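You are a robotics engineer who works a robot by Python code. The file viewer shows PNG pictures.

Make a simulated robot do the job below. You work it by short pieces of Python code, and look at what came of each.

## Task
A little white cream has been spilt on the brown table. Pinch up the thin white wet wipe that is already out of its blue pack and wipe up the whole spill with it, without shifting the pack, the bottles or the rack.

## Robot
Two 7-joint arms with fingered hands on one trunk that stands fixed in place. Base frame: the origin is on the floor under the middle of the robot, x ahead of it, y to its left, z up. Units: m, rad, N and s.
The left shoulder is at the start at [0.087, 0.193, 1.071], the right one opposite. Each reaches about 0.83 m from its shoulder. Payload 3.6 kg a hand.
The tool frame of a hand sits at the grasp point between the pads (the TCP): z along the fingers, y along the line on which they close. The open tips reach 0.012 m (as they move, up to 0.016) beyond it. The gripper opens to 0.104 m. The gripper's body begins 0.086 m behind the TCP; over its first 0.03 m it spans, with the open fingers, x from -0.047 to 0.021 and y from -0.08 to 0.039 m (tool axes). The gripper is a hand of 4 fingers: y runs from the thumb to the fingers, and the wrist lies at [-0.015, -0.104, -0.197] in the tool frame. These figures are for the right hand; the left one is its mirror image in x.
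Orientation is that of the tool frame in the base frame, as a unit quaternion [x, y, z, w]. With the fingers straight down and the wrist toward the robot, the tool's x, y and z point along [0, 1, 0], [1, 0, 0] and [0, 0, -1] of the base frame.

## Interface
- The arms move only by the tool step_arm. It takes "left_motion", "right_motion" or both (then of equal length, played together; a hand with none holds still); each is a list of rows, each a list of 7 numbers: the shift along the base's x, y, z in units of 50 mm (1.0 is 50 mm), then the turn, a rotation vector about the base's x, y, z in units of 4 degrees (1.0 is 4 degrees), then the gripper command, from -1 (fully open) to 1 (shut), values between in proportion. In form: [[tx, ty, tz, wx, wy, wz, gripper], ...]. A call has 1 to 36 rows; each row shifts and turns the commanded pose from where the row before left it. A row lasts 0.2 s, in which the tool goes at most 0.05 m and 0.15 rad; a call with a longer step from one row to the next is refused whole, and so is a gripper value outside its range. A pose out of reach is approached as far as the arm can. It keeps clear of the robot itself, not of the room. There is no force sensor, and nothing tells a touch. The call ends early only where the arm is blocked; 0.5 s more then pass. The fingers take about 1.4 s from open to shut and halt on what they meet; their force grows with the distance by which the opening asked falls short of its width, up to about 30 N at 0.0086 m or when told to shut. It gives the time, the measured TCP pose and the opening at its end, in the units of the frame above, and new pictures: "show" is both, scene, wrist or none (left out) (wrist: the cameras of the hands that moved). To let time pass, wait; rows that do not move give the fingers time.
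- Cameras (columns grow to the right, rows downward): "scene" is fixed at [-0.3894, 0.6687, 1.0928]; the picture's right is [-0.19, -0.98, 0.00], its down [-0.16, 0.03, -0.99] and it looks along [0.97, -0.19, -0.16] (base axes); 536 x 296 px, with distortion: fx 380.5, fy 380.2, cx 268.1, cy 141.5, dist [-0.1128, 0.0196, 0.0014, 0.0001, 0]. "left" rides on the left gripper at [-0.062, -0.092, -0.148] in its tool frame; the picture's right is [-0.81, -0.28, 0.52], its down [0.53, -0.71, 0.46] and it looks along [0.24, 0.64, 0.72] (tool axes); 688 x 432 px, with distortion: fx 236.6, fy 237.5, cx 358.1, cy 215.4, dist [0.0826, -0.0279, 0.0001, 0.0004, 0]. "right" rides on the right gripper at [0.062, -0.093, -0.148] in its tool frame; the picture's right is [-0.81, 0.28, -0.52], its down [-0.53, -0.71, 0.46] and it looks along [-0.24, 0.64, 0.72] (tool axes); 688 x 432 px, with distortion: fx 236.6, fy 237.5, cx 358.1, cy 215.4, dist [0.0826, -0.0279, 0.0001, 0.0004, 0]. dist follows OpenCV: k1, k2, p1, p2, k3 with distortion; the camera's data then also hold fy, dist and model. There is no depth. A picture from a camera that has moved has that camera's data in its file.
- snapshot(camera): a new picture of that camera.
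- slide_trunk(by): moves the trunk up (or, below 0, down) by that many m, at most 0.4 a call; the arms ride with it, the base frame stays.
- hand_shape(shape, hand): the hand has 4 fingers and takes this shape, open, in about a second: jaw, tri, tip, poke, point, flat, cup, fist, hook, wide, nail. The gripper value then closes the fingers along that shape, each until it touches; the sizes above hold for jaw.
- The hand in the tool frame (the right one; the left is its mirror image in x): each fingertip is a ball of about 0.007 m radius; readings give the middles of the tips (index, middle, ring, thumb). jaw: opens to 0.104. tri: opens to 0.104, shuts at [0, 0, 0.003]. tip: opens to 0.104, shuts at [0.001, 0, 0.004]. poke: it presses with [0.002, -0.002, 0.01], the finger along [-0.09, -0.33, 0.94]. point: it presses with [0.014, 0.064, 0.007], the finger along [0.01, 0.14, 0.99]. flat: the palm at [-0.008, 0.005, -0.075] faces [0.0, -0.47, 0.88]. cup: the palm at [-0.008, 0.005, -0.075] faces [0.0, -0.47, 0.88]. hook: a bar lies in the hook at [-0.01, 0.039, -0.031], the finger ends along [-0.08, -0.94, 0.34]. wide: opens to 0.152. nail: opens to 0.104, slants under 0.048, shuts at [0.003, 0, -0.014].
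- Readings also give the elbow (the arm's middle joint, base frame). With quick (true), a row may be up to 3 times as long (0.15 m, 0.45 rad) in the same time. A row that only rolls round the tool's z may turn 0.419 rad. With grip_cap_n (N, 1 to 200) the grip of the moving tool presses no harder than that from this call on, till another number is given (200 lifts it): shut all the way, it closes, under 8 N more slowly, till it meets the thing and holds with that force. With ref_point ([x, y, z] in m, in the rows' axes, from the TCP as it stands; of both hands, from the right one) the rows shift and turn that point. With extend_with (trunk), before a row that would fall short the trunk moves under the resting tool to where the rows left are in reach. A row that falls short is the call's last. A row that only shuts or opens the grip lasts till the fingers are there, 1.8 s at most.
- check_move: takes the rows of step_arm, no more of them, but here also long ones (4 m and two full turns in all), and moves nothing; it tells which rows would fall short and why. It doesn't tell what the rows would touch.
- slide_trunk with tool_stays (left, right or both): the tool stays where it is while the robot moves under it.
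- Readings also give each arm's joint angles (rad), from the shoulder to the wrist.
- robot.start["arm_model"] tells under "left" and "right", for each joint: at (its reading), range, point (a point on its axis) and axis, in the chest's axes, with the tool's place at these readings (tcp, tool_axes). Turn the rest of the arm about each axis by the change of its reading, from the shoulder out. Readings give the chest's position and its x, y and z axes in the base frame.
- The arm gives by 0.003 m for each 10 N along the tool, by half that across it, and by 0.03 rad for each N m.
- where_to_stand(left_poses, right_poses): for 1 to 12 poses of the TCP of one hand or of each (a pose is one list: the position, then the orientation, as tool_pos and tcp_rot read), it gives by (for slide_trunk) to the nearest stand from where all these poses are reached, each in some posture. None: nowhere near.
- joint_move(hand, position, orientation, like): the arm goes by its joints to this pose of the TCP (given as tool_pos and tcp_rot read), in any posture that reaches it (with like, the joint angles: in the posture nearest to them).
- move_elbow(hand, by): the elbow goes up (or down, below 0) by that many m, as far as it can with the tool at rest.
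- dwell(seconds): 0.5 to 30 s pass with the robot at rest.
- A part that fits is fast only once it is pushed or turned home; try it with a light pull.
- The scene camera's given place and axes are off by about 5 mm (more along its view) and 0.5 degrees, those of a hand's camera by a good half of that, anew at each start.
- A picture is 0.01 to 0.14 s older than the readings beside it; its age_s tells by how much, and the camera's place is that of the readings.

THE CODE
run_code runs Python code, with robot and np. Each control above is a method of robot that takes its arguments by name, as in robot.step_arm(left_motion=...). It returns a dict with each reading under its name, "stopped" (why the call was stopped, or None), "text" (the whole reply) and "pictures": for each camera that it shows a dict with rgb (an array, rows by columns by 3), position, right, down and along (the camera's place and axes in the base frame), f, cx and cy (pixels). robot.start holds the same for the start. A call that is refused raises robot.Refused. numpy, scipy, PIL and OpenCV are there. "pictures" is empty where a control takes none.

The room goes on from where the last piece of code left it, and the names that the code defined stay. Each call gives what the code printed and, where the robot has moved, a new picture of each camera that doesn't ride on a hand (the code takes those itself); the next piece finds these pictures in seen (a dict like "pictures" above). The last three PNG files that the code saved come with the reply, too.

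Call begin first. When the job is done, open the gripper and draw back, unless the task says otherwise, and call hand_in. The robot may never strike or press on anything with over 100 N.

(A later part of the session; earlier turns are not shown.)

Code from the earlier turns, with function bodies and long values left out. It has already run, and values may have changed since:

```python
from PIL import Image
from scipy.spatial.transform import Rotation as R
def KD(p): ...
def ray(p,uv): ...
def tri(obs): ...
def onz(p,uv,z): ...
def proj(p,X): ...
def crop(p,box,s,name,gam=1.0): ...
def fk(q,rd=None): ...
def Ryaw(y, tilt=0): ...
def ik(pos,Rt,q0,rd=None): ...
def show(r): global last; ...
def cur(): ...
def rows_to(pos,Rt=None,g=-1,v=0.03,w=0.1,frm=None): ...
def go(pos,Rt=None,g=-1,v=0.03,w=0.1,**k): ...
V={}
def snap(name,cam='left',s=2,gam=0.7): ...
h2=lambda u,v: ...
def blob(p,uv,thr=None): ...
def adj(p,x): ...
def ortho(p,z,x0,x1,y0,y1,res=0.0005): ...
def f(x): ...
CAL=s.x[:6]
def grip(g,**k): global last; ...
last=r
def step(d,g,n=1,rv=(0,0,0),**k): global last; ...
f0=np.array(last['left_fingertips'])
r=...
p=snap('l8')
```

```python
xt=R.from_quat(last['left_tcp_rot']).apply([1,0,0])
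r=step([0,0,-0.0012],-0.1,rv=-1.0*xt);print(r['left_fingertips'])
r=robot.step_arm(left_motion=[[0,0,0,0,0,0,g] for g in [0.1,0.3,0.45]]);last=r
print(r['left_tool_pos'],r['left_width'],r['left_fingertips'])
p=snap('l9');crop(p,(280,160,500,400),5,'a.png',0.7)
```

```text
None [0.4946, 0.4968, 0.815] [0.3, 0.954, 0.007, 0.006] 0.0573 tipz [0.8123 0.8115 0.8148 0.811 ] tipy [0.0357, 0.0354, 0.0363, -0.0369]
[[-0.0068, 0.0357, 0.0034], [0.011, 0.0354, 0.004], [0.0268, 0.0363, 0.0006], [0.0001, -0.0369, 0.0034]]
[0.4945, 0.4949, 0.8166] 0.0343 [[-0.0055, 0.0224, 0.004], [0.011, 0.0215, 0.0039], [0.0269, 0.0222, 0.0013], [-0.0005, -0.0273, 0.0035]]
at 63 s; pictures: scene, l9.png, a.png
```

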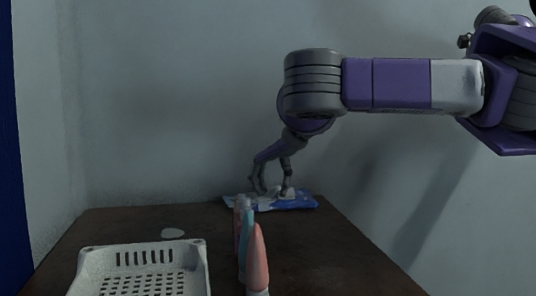

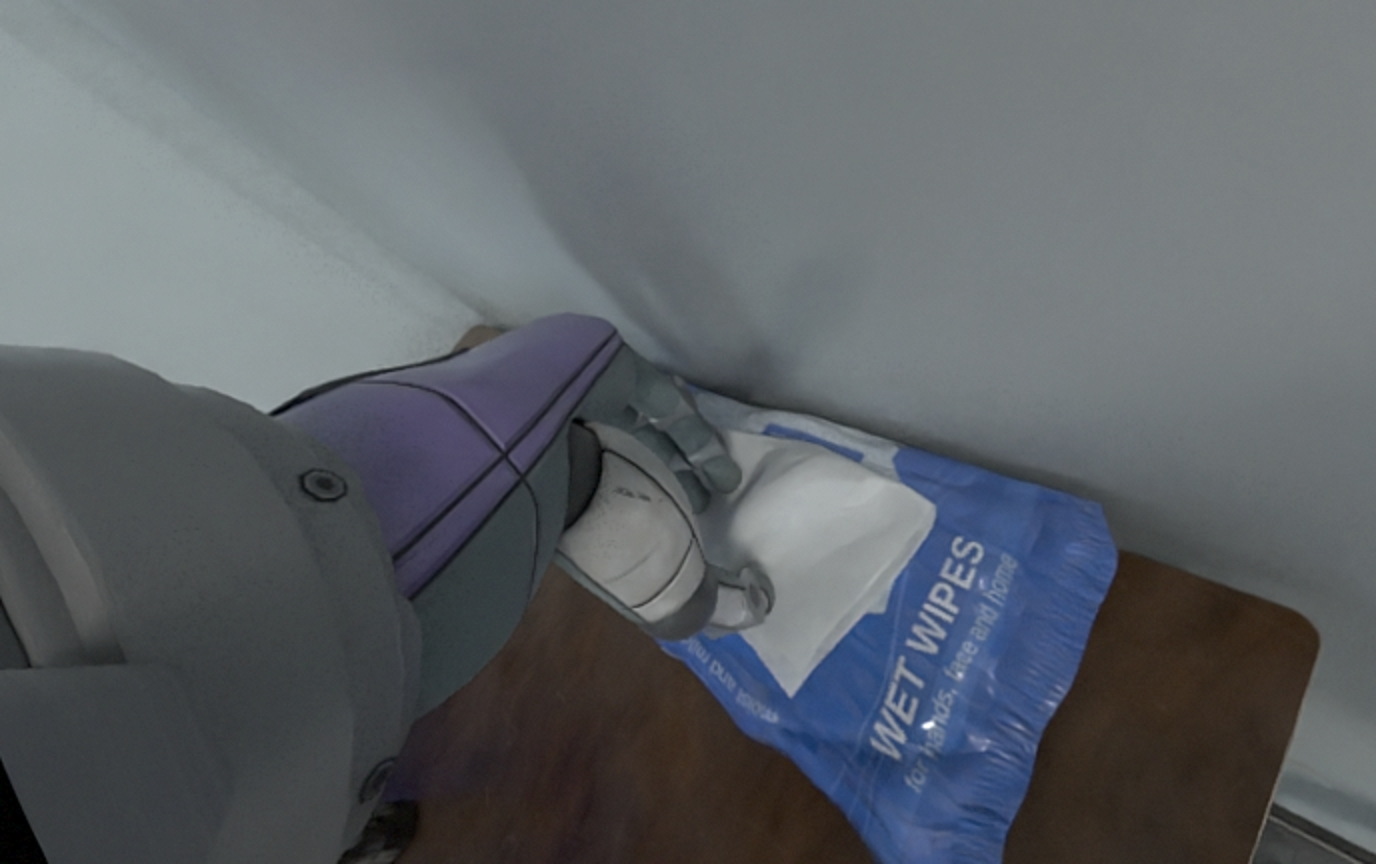

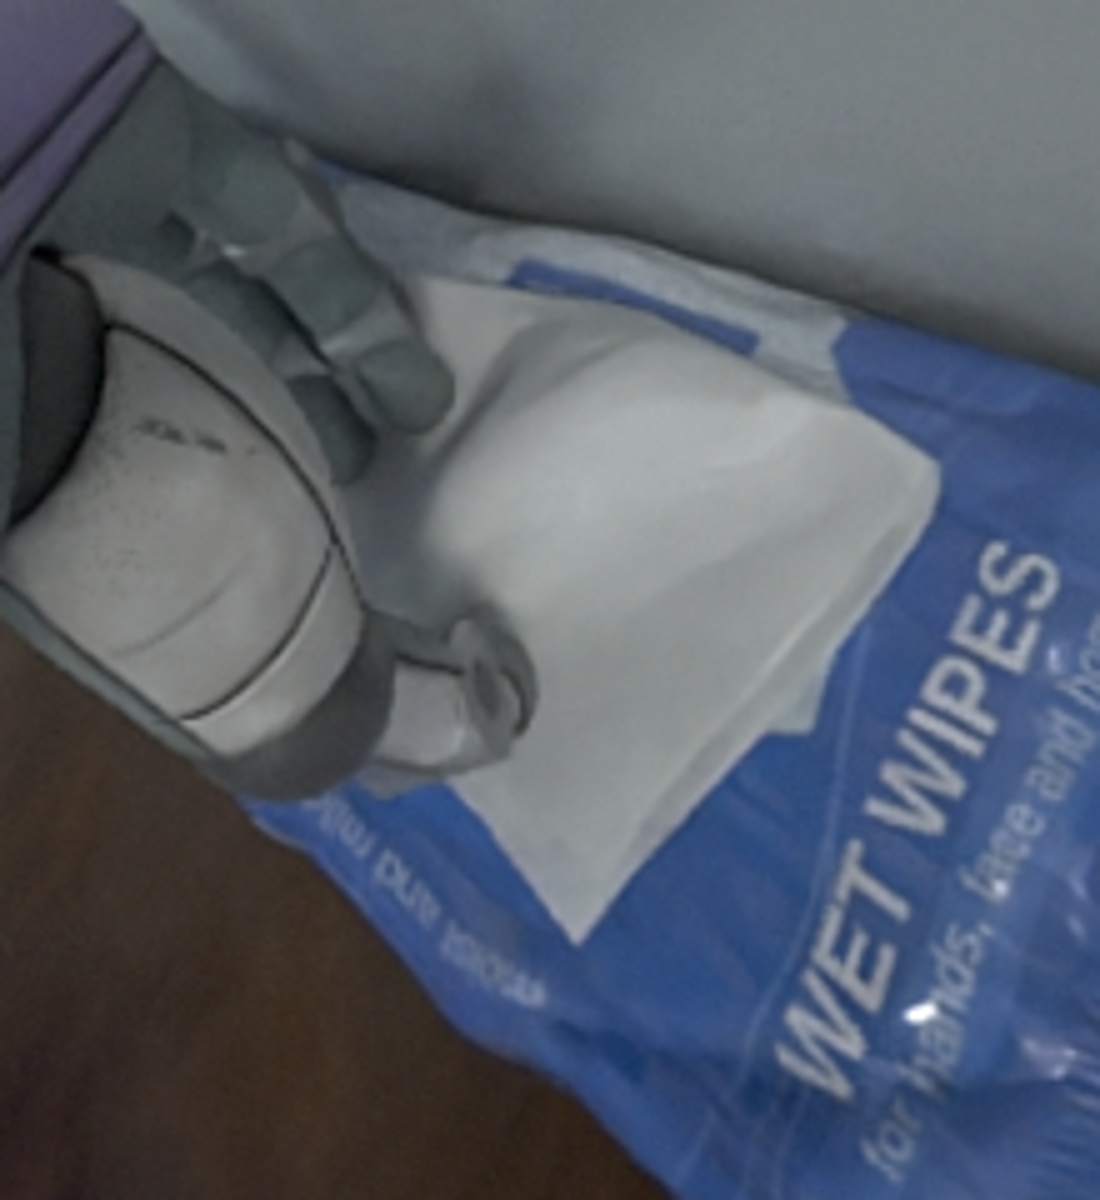

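```python
r=robot.step_arm(left_motion=[[0,0,0.01,0,0,0,0.6],[0,0,0.01,0,0,0,0.8],[0,0,0,0,0,0,1],[0,0,0,0,0,0,1]]);last=r
grip(1)
p=snap('l10');crop(p,(280,160,500,400),5,'a.png',0.7)
```

```text
1 {} 0.0087 [[-0.0055, 0.009, 0.003], [0.0109, 0.0066, 0.0026], [0.0274, 0.0049, 0.0], [-0.0012, -0.0057, 0.0001]] [0.4943, 0.496, 0.8134]
at 65 s; pictures: scene, l10.png, a.png
```

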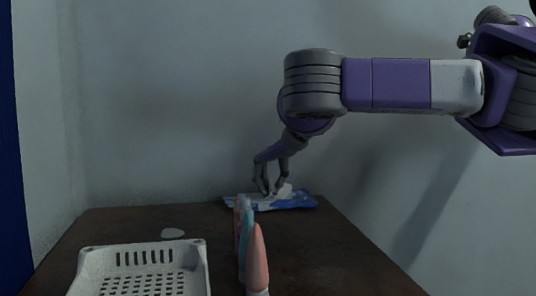

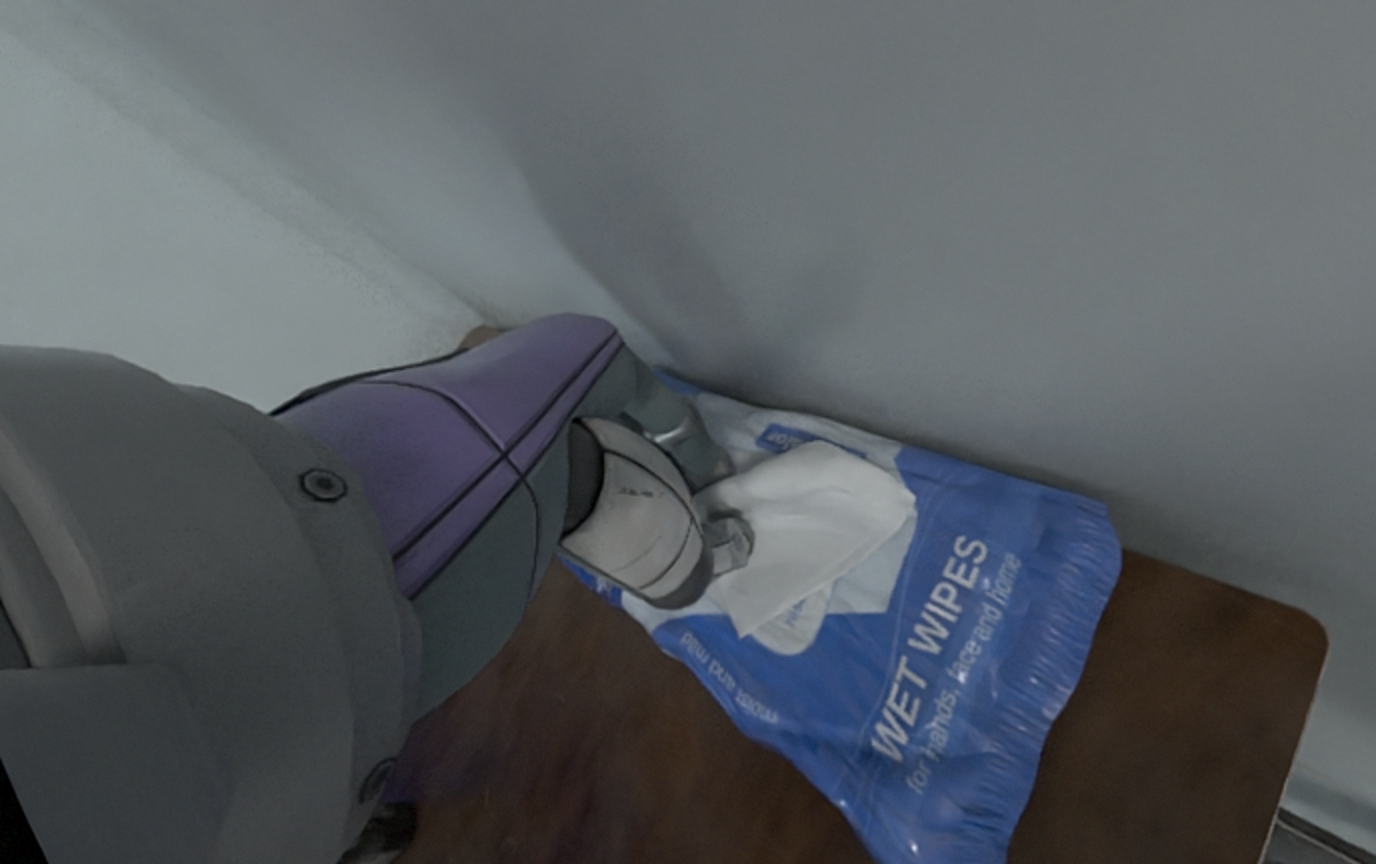

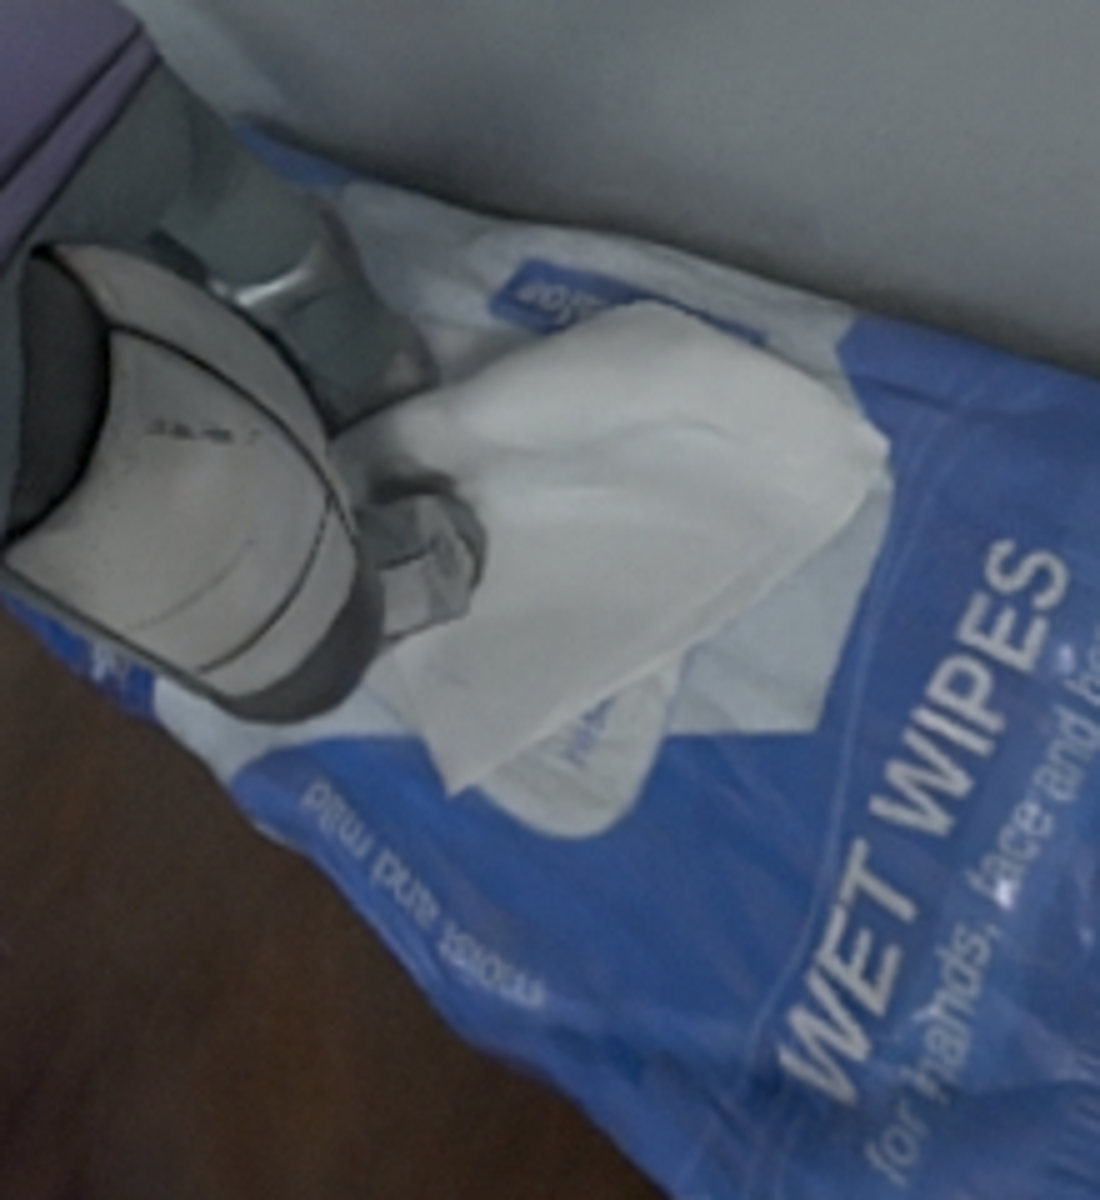

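```python
step([0,0,0.015],1,n=4)
step([-0.015,0,0.055],1,n=6);print(last['left_fingertips'])
p=snap('l11');p=robot.snapshot(camera='scene')['pictures']['scene'];crop(p,(180,110,340,230),6,'a.png',0.7)
```

```text
None [0.4949, 0.4971, 0.8286] [0.3, 0.954, 0.007, 0.005] 0.0079 tipz [0.8258 0.8261 0.8285 0.8284] tipy [0.009, 0.0066, 0.0049, -0.0057]
None [0.4804, 0.4958, 0.8832] [0.3, 0.954, 0.007, 0.005] 0.0079 tipz [0.8804 0.8807 0.8831 0.883 ] tipy [0.009, 0.0066, 0.0049, -0.0057]
[[-0.0055, 0.009, 0.003], [0.0109, 0.0066, 0.0026], [0.0274, 0.0049, 0.0], [-0.0012, -0.0057, 0.0001]]
at 68 s; pictures: scene, l11.png, a.png
```

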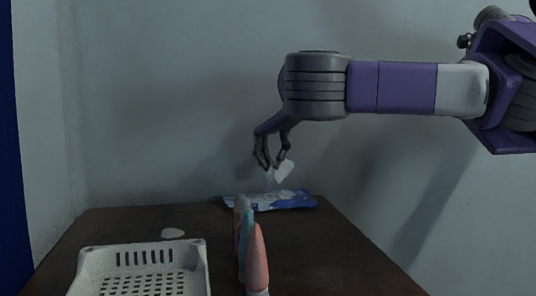

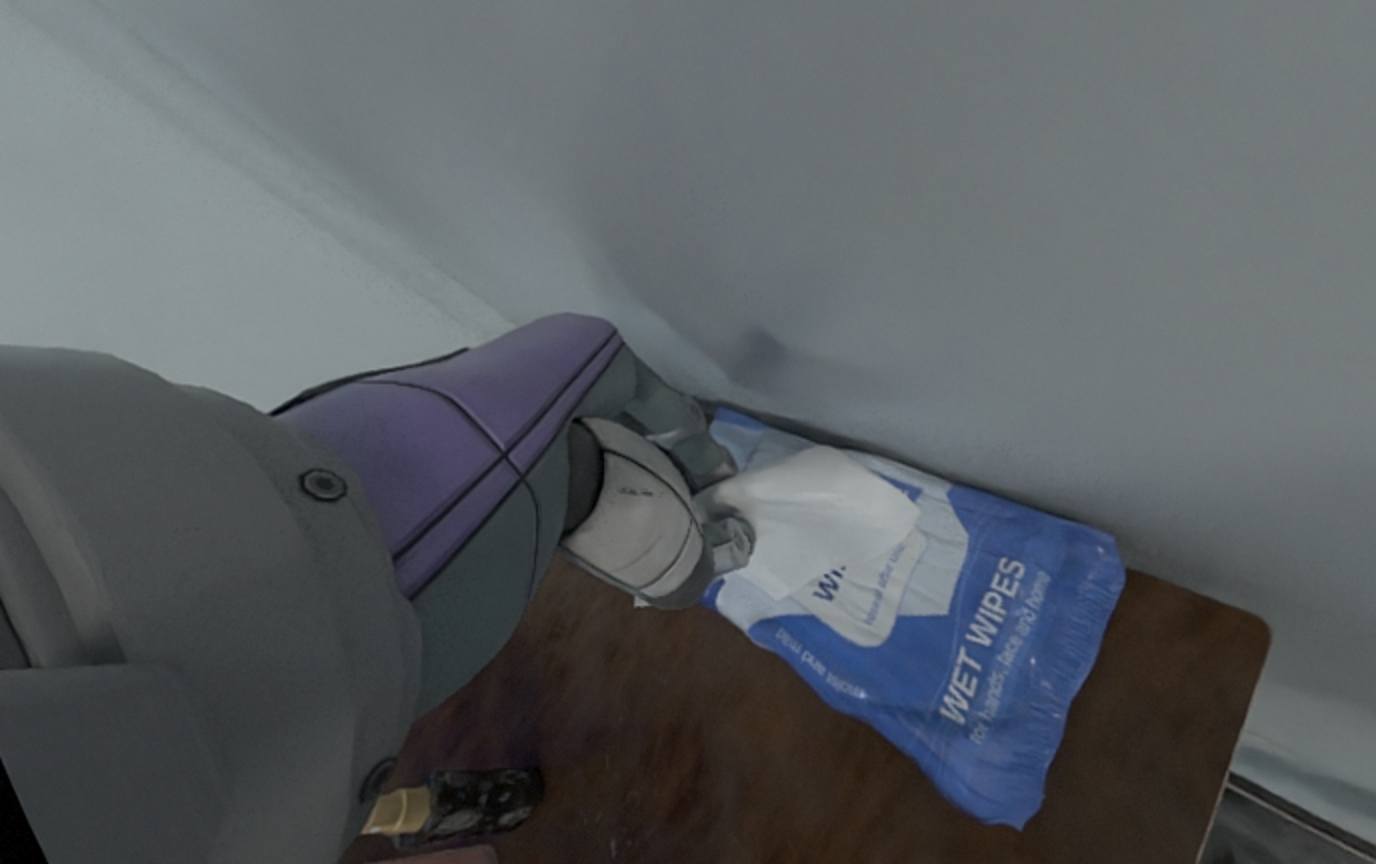

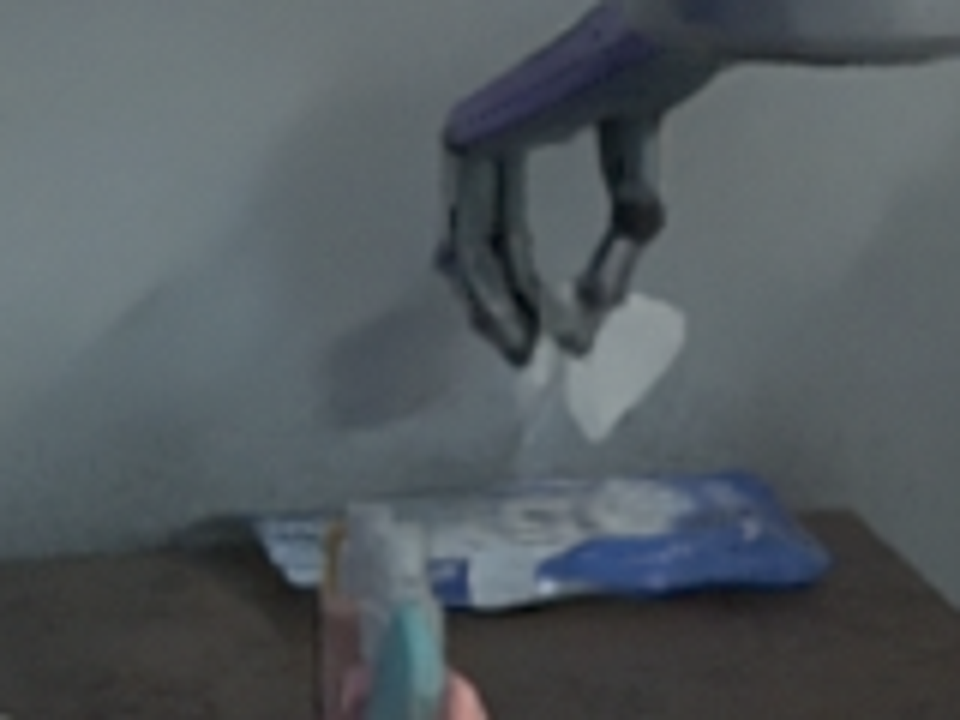

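```python
CAL2=CAL*0.6
ims=[]
for n in ['l0','l2','l4','l11']:
    o=ortho(adj(V[n],CAL2),0.775,0.15,0.58,0.5,0.98,res=0.001)[0];ims.append(o)
im=np.concatenate([np.concatenate(ims[:2],1),np.concatenate(ims[2:],1)],0)
Image.fromarray((255*(im/255.)**.6).astype(np.uint8)).save('a.png')
def ony(p,uv,y):
    o,d=ray(p,uv);return (o+d*(y-o[1])/d[1]).round(3)
def onx(p,uv,x):
    o,d=ray(p,uv);return (o+d*(x-o[0])/d[0]).round(3)
for uv,xs_ in [((241,193),[0.2,0.25]),((248,208),[0.13,0.17]),((256,222),[0.06,0.1]),((200,239),[0.15,0.2,0.25]),((85,247),[0.15,0.2,0.25]),((145,275),[0.15,0.2])]:
    print(uv,[onx(V['s0'],uv,x).tolist() for x in xs_])
print(robot.check_move(left_motion=rows_to([0.42,0.72,0.90],Ryaw(55),1,v=1)+[[-1.2,0,-2.3,0,0,0,1],[0,1.4,0,0,0,0,1],[1.4,0,0,0,0,0,1]])['text'])
```

```text
(241, 193) [[0.2, 0.599, 0.913], [0.25, 0.593, 0.898]]
(248, 208) [[0.13, 0.598, 0.912], [0.17, 0.592, 0.898]]
(256, 222) [[0.06, 0.597, 0.917], [0.1, 0.591, 0.901]]
(200, 239) [[0.15, 0.668, 0.861], [0.2, 0.668, 0.839], [0.25, 0.667, 0.818]]
(85, 247) [[0.15, 0.833, 0.859], [0.2, 0.848, 0.837], [0.25, 0.864, 0.815]]
(145, 275) [[0.15, 0.751, 0.809], [0.2, 0.759, 0.782]]
every row is in reach
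left fingertips at the last pose, as now bent (base frame): [[0.439, 0.794, 0.782], [0.424, 0.802, 0.782], [0.41, 0.81, 0.785], [0.426, 0.785, 0.785]]
at 68 s; pictures: scene, a.png
```

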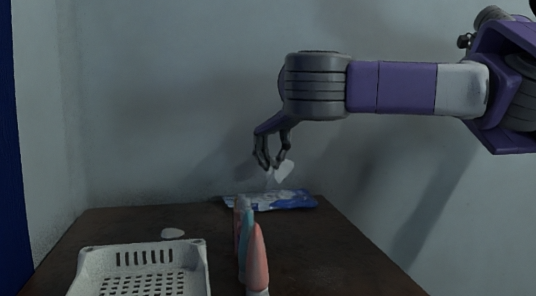

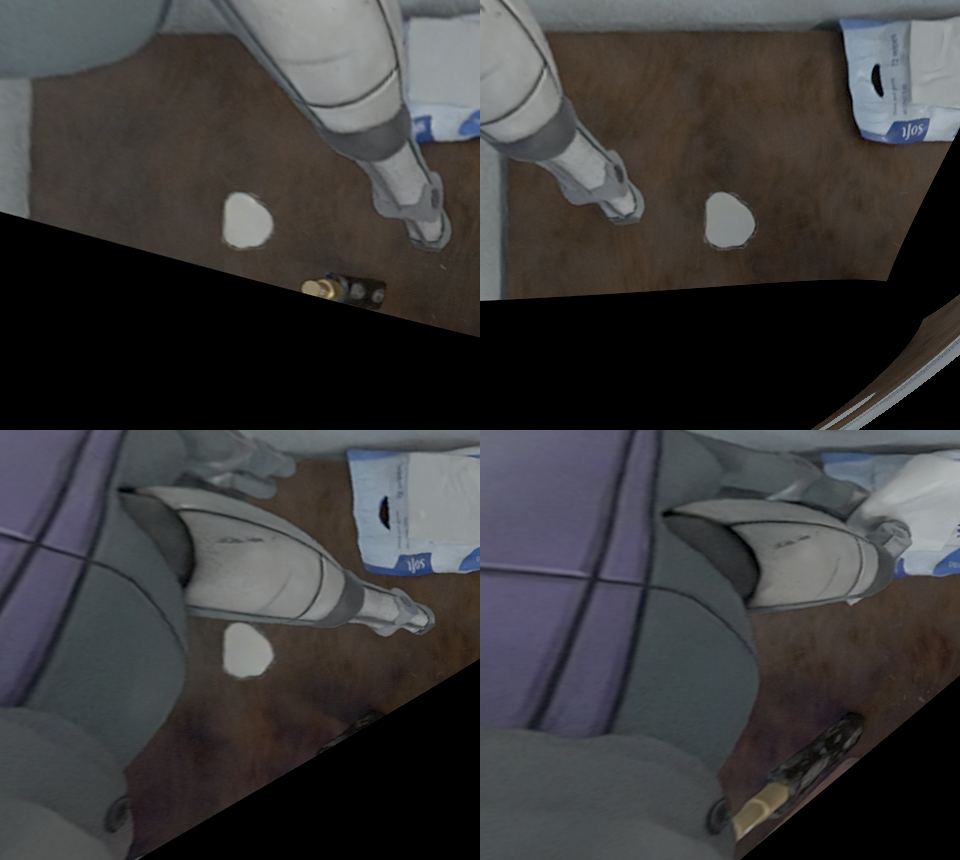

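```python
S=np.array([0.360,0.731,0.0]);YAW=60
yt=Ryaw(YAW).apply([0,1,0]);xt=Ryaw(YAW).apply([1,0,0]);ez=np.array([0,0,1.])
go([0.44,0.66,0.89],Ryaw(YAW),g=1,v=0.02)
go(S+0.08*yt+0.85*ez,Ryaw(YAW),g=1,v=0.02)
p=snap('l12');p=robot.snapshot(camera='scene')['pictures']['scene'];crop(p,(90,100,290,260),6,'a.png',0.7)
```

```text
t 70.5 stopped None pos [0.4392, 0.6596, 0.8903] rot [0.257, 0.967, 0.004, -0.001] w 0.0033 elbow [0.0946, 0.5051, 1.0587] q [-0.349, 1.489, 1.054, 1.499, 0.99, -1.278, 0.956] chest [0.0698, 0.0003, 1.0821]
t 72.5 stopped None pos [0.3994, 0.8011, 0.8507] rot [0.258, 0.966, -0.002, 0.0] w 0.0033 elbow [0.1476, 0.4962, 1.0819] q [-0.515, 1.696, 0.841, 0.716, 1.588, -0.826, 0.382] chest [0.0698, 0.0004, 1.0821]
at 73 s; pictures: scene, l12.png, a.png
```

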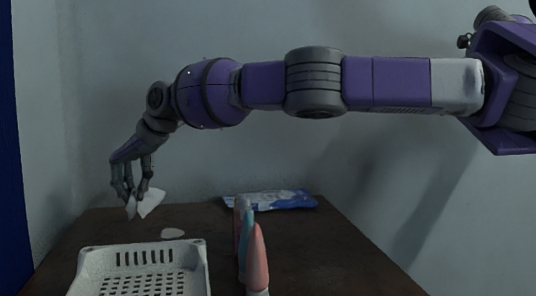

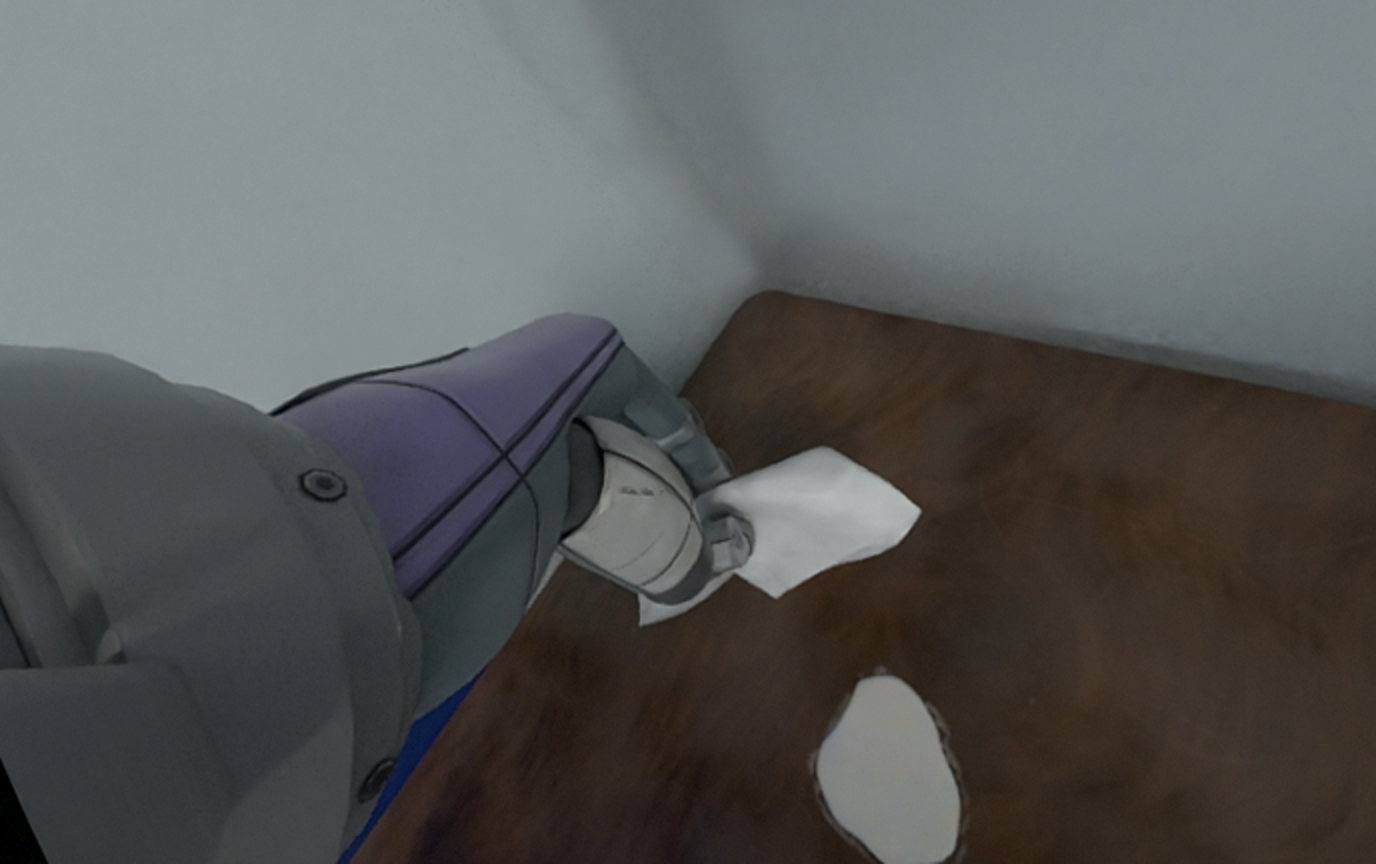

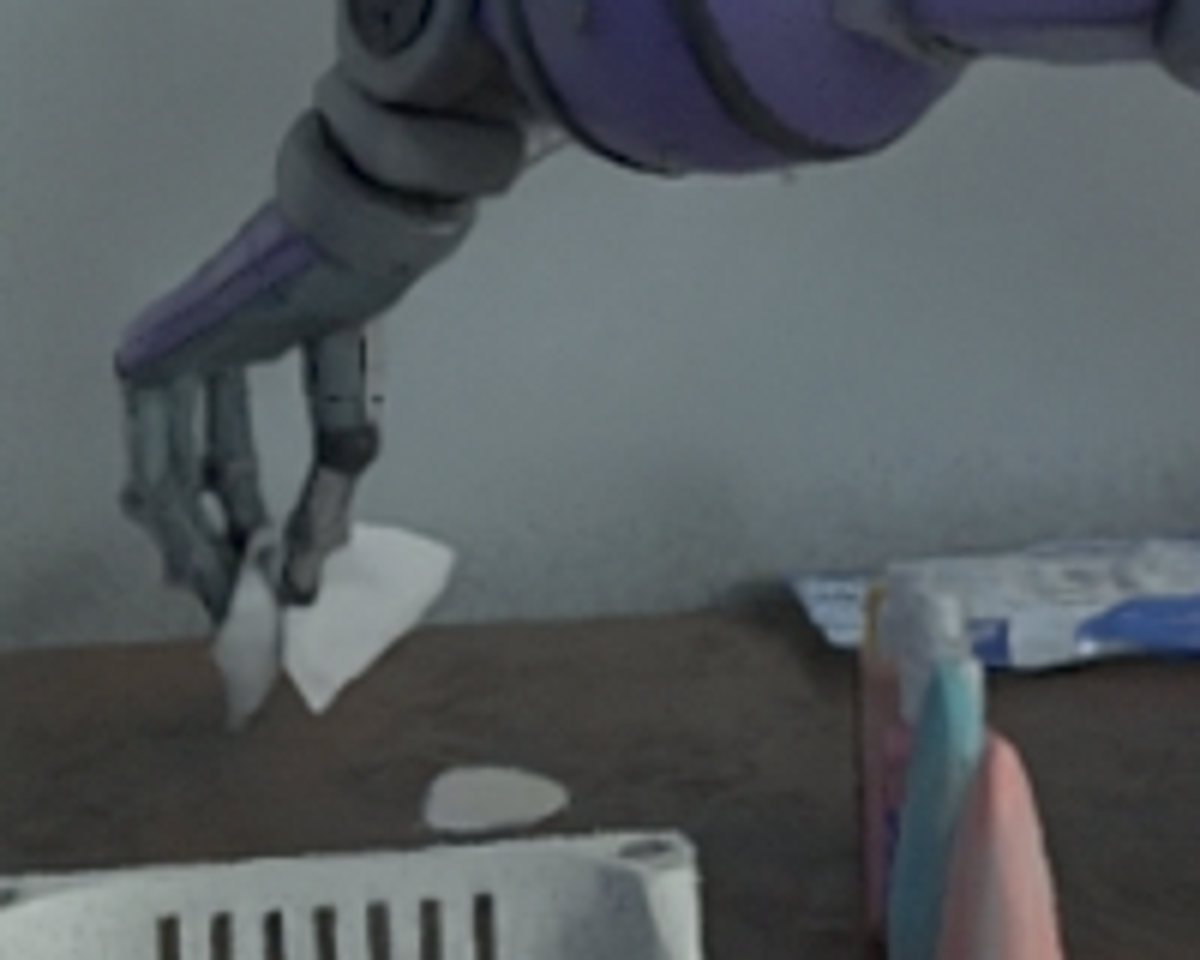

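```python
print(last['left_fingertips'])
step([0,0,-0.024],1,n=3)
step(-0.03*yt-0.030*ez,1,n=6);print(last['left_fingertips'],last['left_elbow'])
p=snap('l13');p=robot.snapshot(camera='scene')['pictures']['scene'];crop(p,(90,100,290,260),6,'a.png',0.7)
```

```text
[[-0.0048, 0.0088, 0.0034], [0.0115, 0.0045, 0.0022], [0.0266, 0.0025, 0.0004], [-0.0008, -0.006, 0.0008]]
None [0.3995, 0.802, 0.8259] [0.258, 0.966, 0.0, -0.001] 0.0033 tipz [0.8225 0.8237 0.8256 0.8251] tipy [0.0088, 0.0045, 0.0025, -0.006]
None [0.3839, 0.7749, 0.7956] [0.258, 0.966, 0.0, -0.001] 0.0033 tipz [0.7922 0.7934 0.7953 0.7948] tipy [0.0088, 0.0045, 0.0025, -0.006]
[[-0.0048, 0.0088, 0.0034], [0.0115, 0.0045, 0.0022], [0.0266, 0.0025, 0.0004], [-0.0008, -0.006, 0.0008]] [0.1112, 0.5068, 1.0593]
at 75 s; pictures: scene, l13.png, a.png
```

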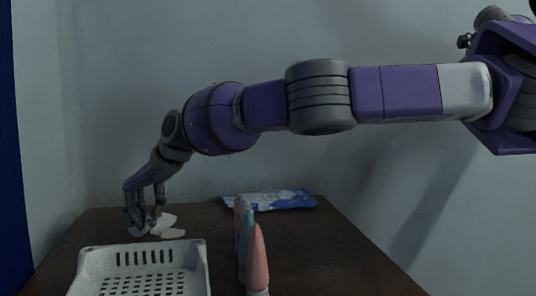

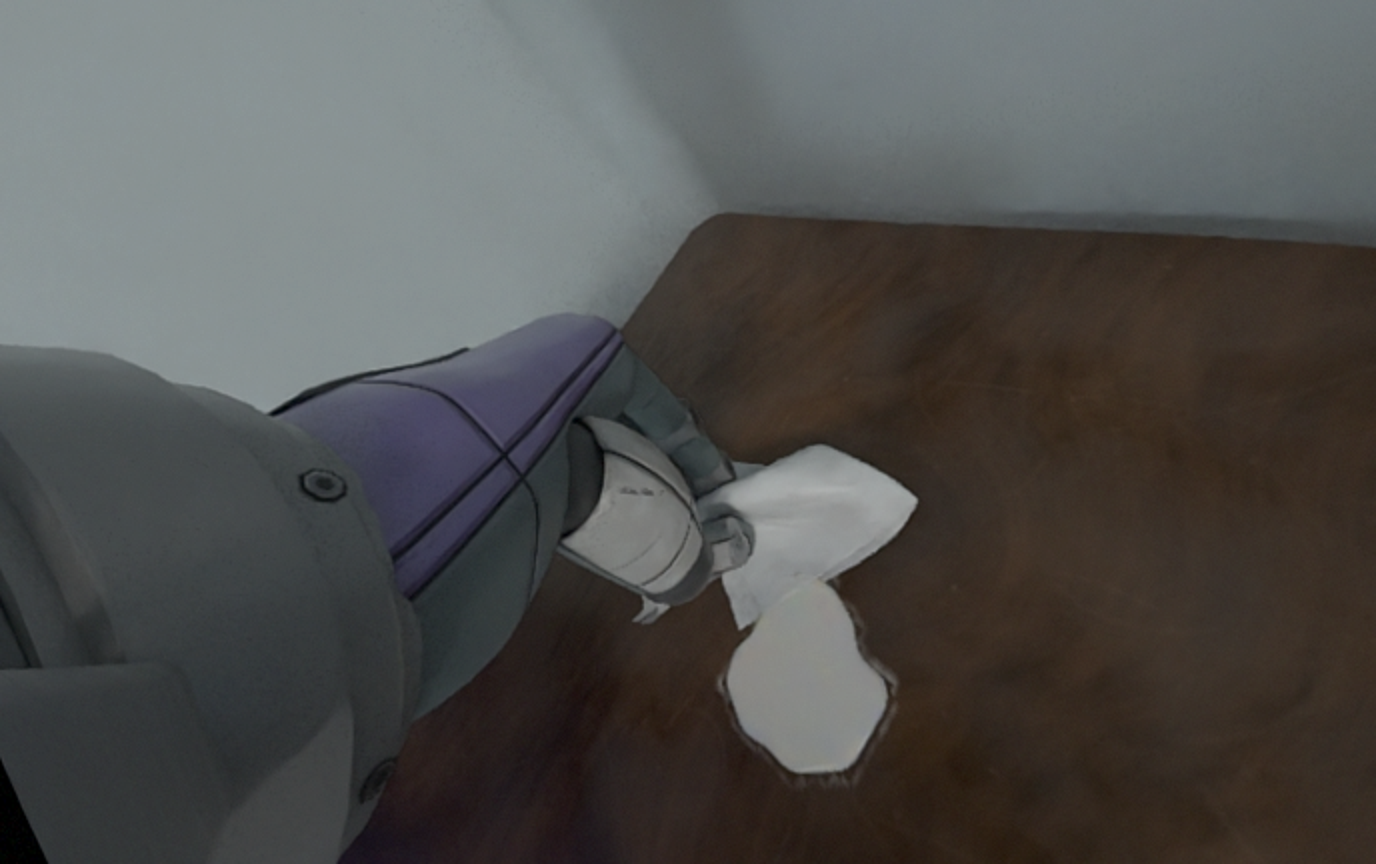

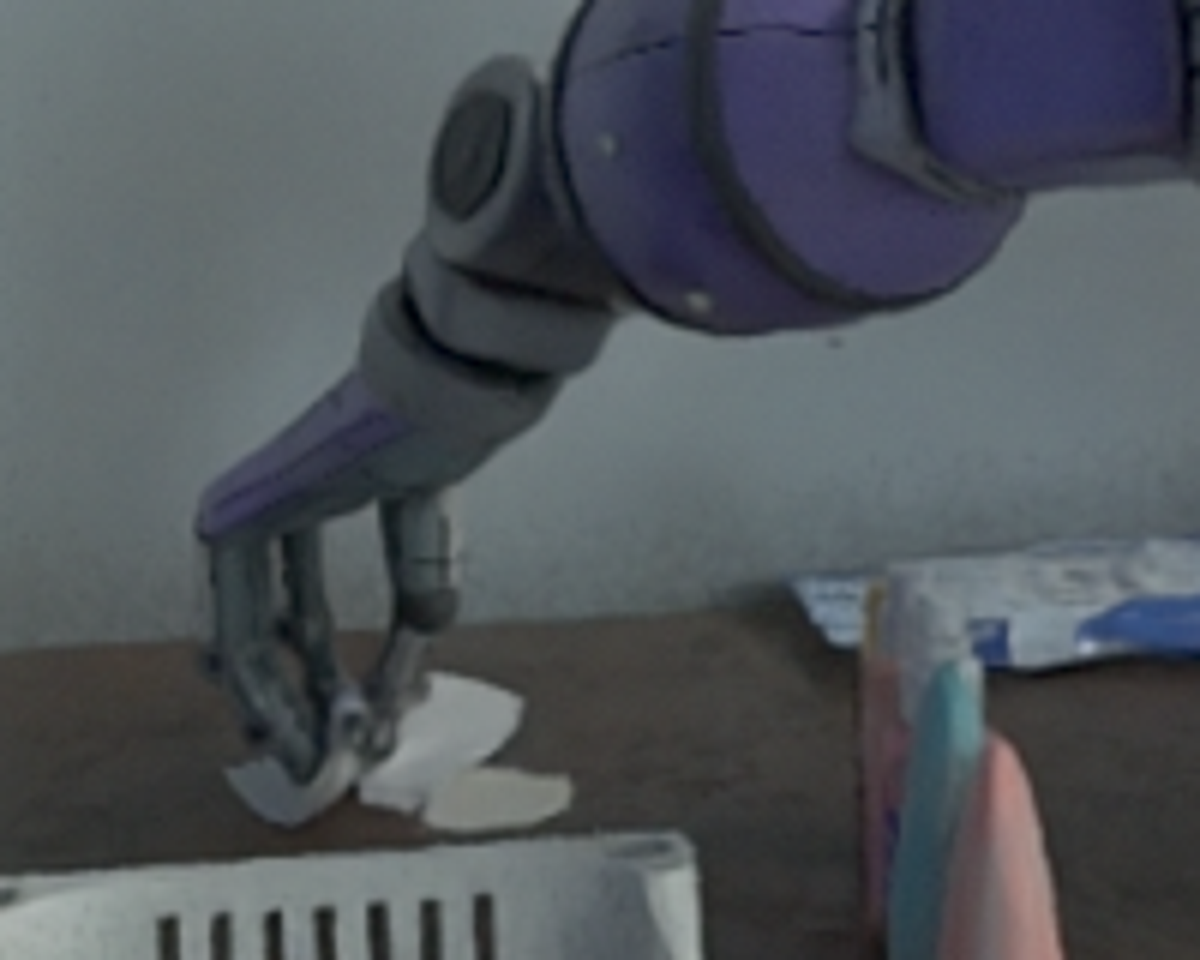

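```python
zc=0.7958
f0=np.array(last['left_fingertips'])
for i in range(8):
    r=step([0,0,-0.0015],1);zc-=0.0015
    ch=np.abs(np.array(r['left_fingertips'])-f0).max()
    print('   cmd',round(zc,4),'lag',round(r['left_tool_pos'][2]-zc,4),ch)
    if r['left_tool_pos'][2]-zc>0.0018: break
p=snap('l14');p=robot.snapshot(camera='scene')['pictures']['scene'];crop(p,(90,100,290,260),6,'a.png',0.7)
```

```text
None [0.3852, 0.775, 0.7959] [0.258, 0.966, 0.0, -0.001] 0.0033 tipz [0.7925 0.7937 0.7956 0.7951] tipy [0.0088, 0.0045, 0.0025, -0.006]
   cmd 0.7943 lag 0.0016 0.0
None [0.3843, 0.7753, 0.7937] [0.257, 0.966, -0.001, -0.002] 0.0033 tipz [0.7903 0.7915 0.7934 0.7929] tipy [0.0088, 0.0045, 0.0025, -0.006]
   cmd 0.7928 lag 0.0009 0.0
None [0.3852, 0.7751, 0.7925] [0.257, 0.966, -0.001, -0.002] 0.0038 tipz [0.7891 0.7903 0.7922 0.7917] tipy [0.0088, 0.0045, 0.0025, -0.006]
   cmd 0.7913 lag 0.0012 0.0
None [0.3854, 0.7751, 0.7923] [0.257, 0.966, 0.0, -0.002] 0.0039 tipz [0.7884 0.7901 0.792  0.7915] tipy [0.0084, 0.0045, 0.0025, -0.006]
   cmd 0.7898 lag 0.0025 0.0005
at 77 s; pictures: scene, l14.png, a.png
```

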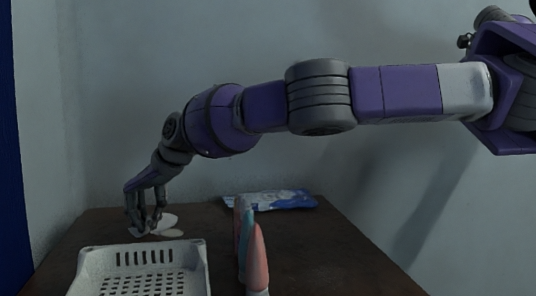

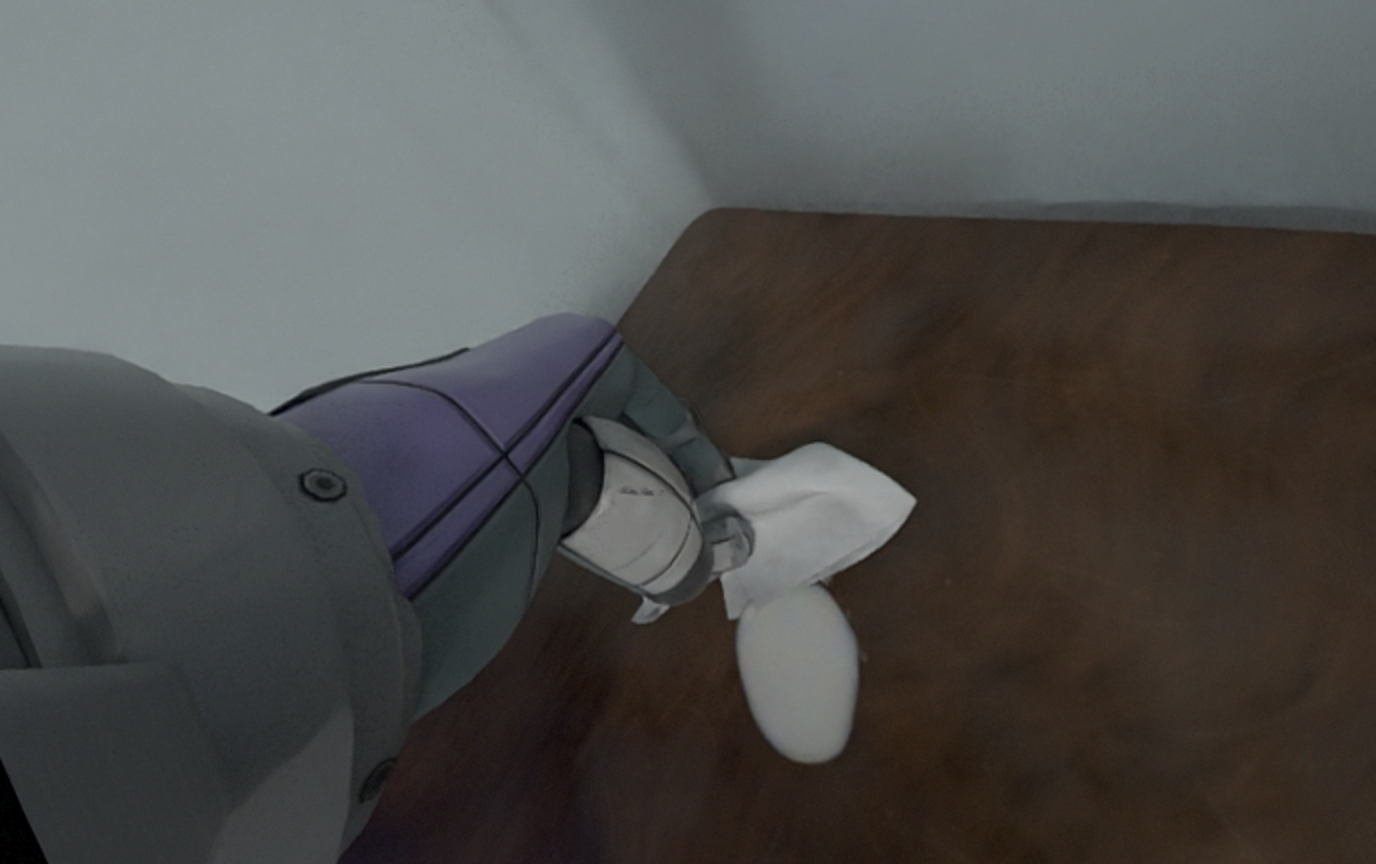

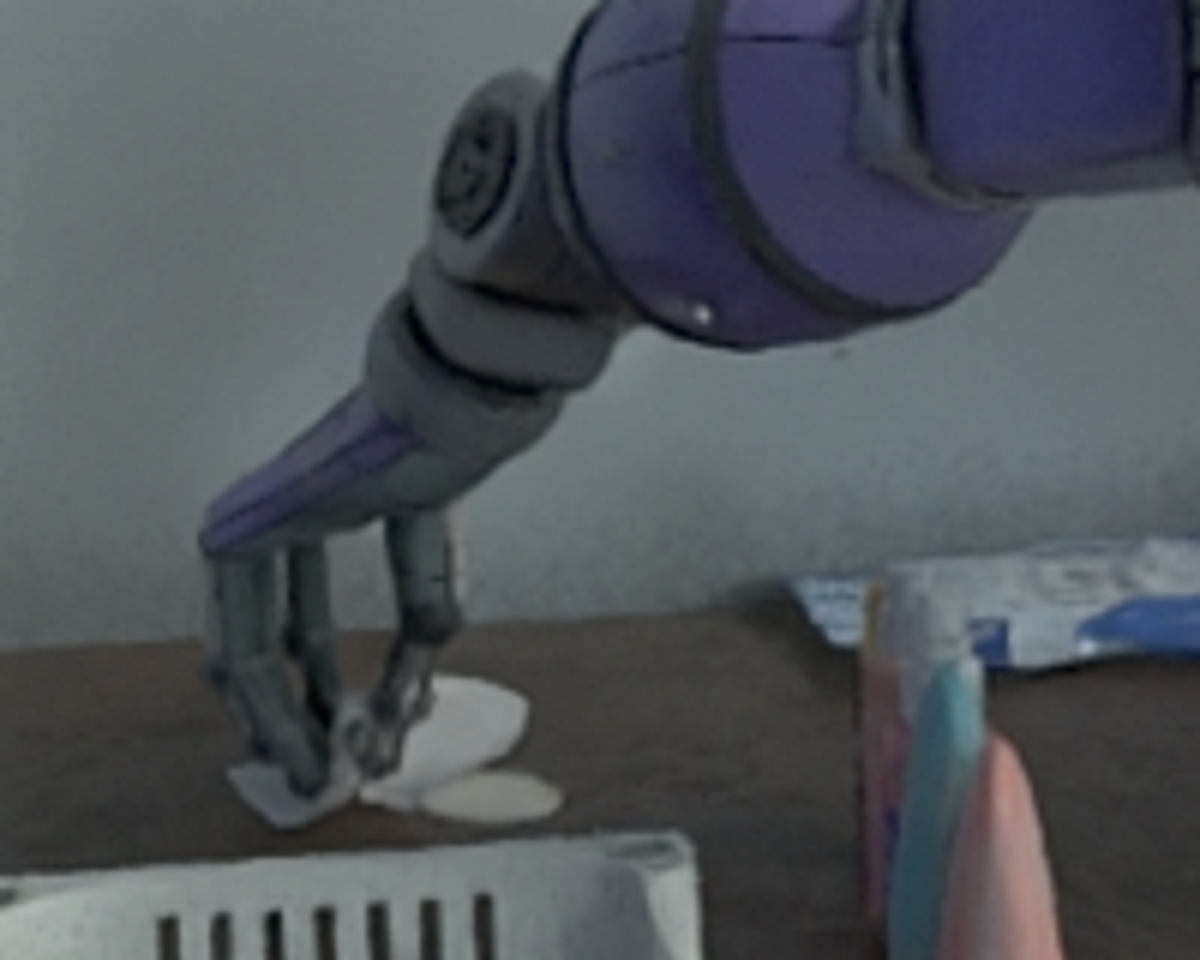

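```python
def look(n):
    p=snap(n);q=robot.snapshot(camera='scene')['pictures']['scene'];crop(q,(90,140,290,260),6,'a.png',0.7);V['s'+n]=q
step(-0.05*yt+0.004*xt,1,n=12);print(last['left_fingertips'],last['left_elbow'])
look('l15')
```

```text
None [0.3582, 0.7354, 0.7923] [0.258, 0.966, 0.002, 0.0] 0.0039 tipz [0.7882 0.7901 0.7919 0.7915] tipy [0.0082, 0.0045, 0.0025, -0.006]
[[-0.0054, 0.0082, 0.0041], [0.0115, 0.0045, 0.0022], [0.0266, 0.0025, 0.0004], [-0.0008, -0.006, 0.0008]] [0.0479, 0.5005, 1.032]
at 80 s; pictures: scene, l15.png, a.png
```

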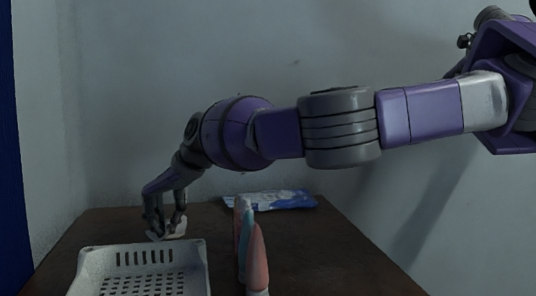

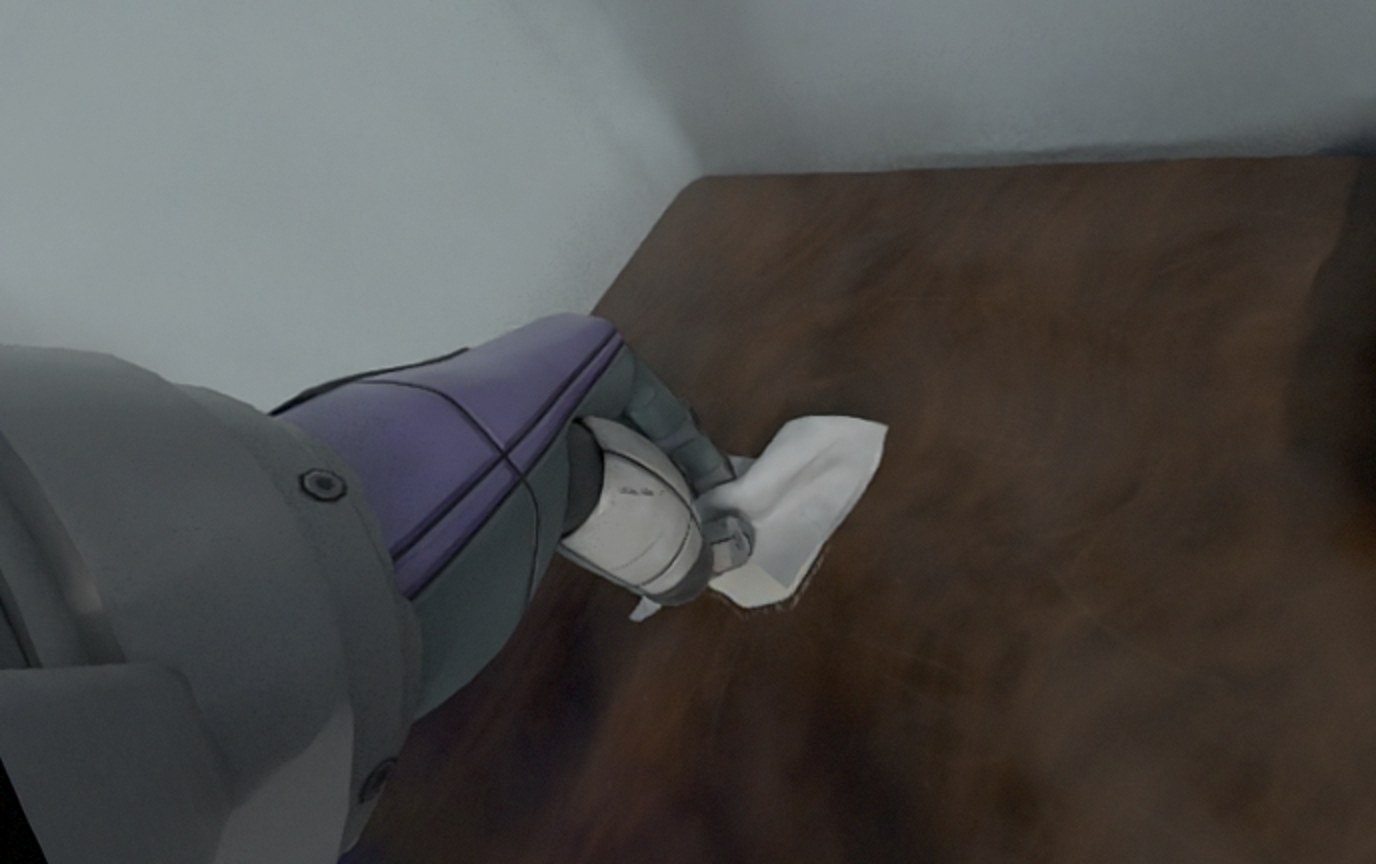

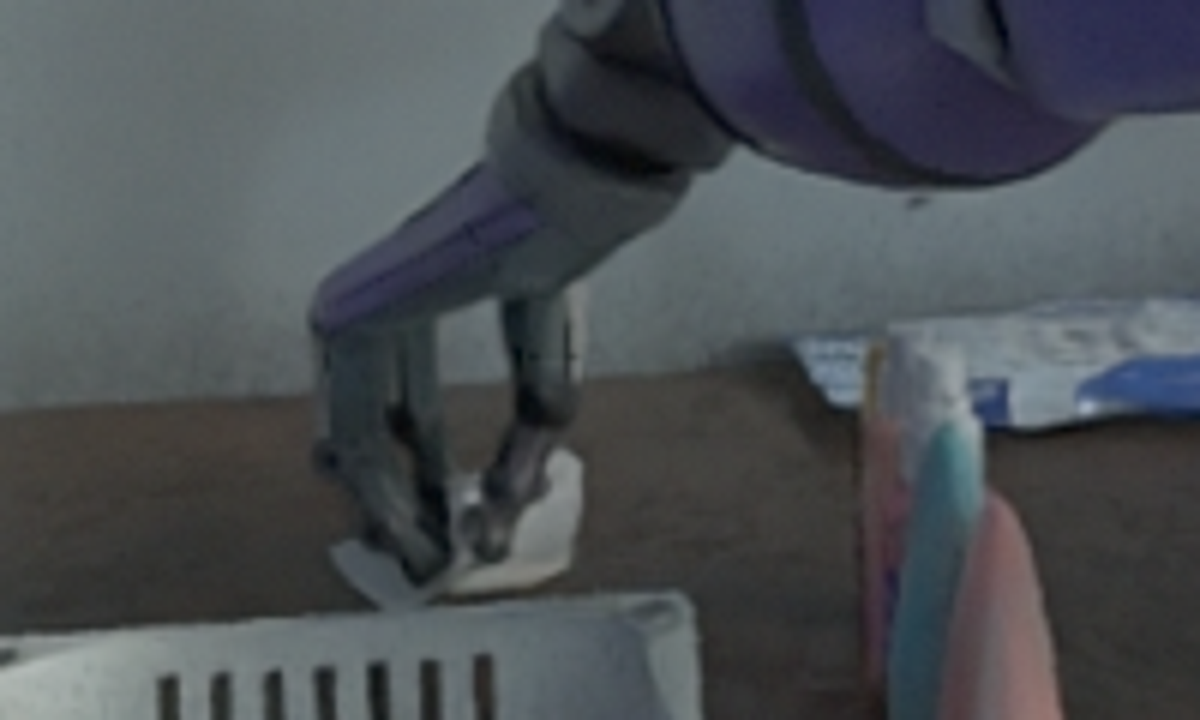

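```python
step(-0.035*yt,1,n=12);print(last['left_fingertips'],last['left_elbow'])
look('l16')
```

```text
None [0.338, 0.7035, 0.7918] [0.258, 0.966, 0.002, 0.0] 0.0039 tipz [0.7877 0.7896 0.7914 0.791 ] tipy [0.0082, 0.0045, 0.0025, -0.006]
[[-0.0054, 0.0082, 0.0041], [0.0115, 0.0045, 0.0022], [0.0266, 0.0025, 0.0004], [-0.0008, -0.006, 0.0008]] [0.0146, 0.4923, 1.0158]
at 83 s; pictures: scene, l16.png, a.png
```

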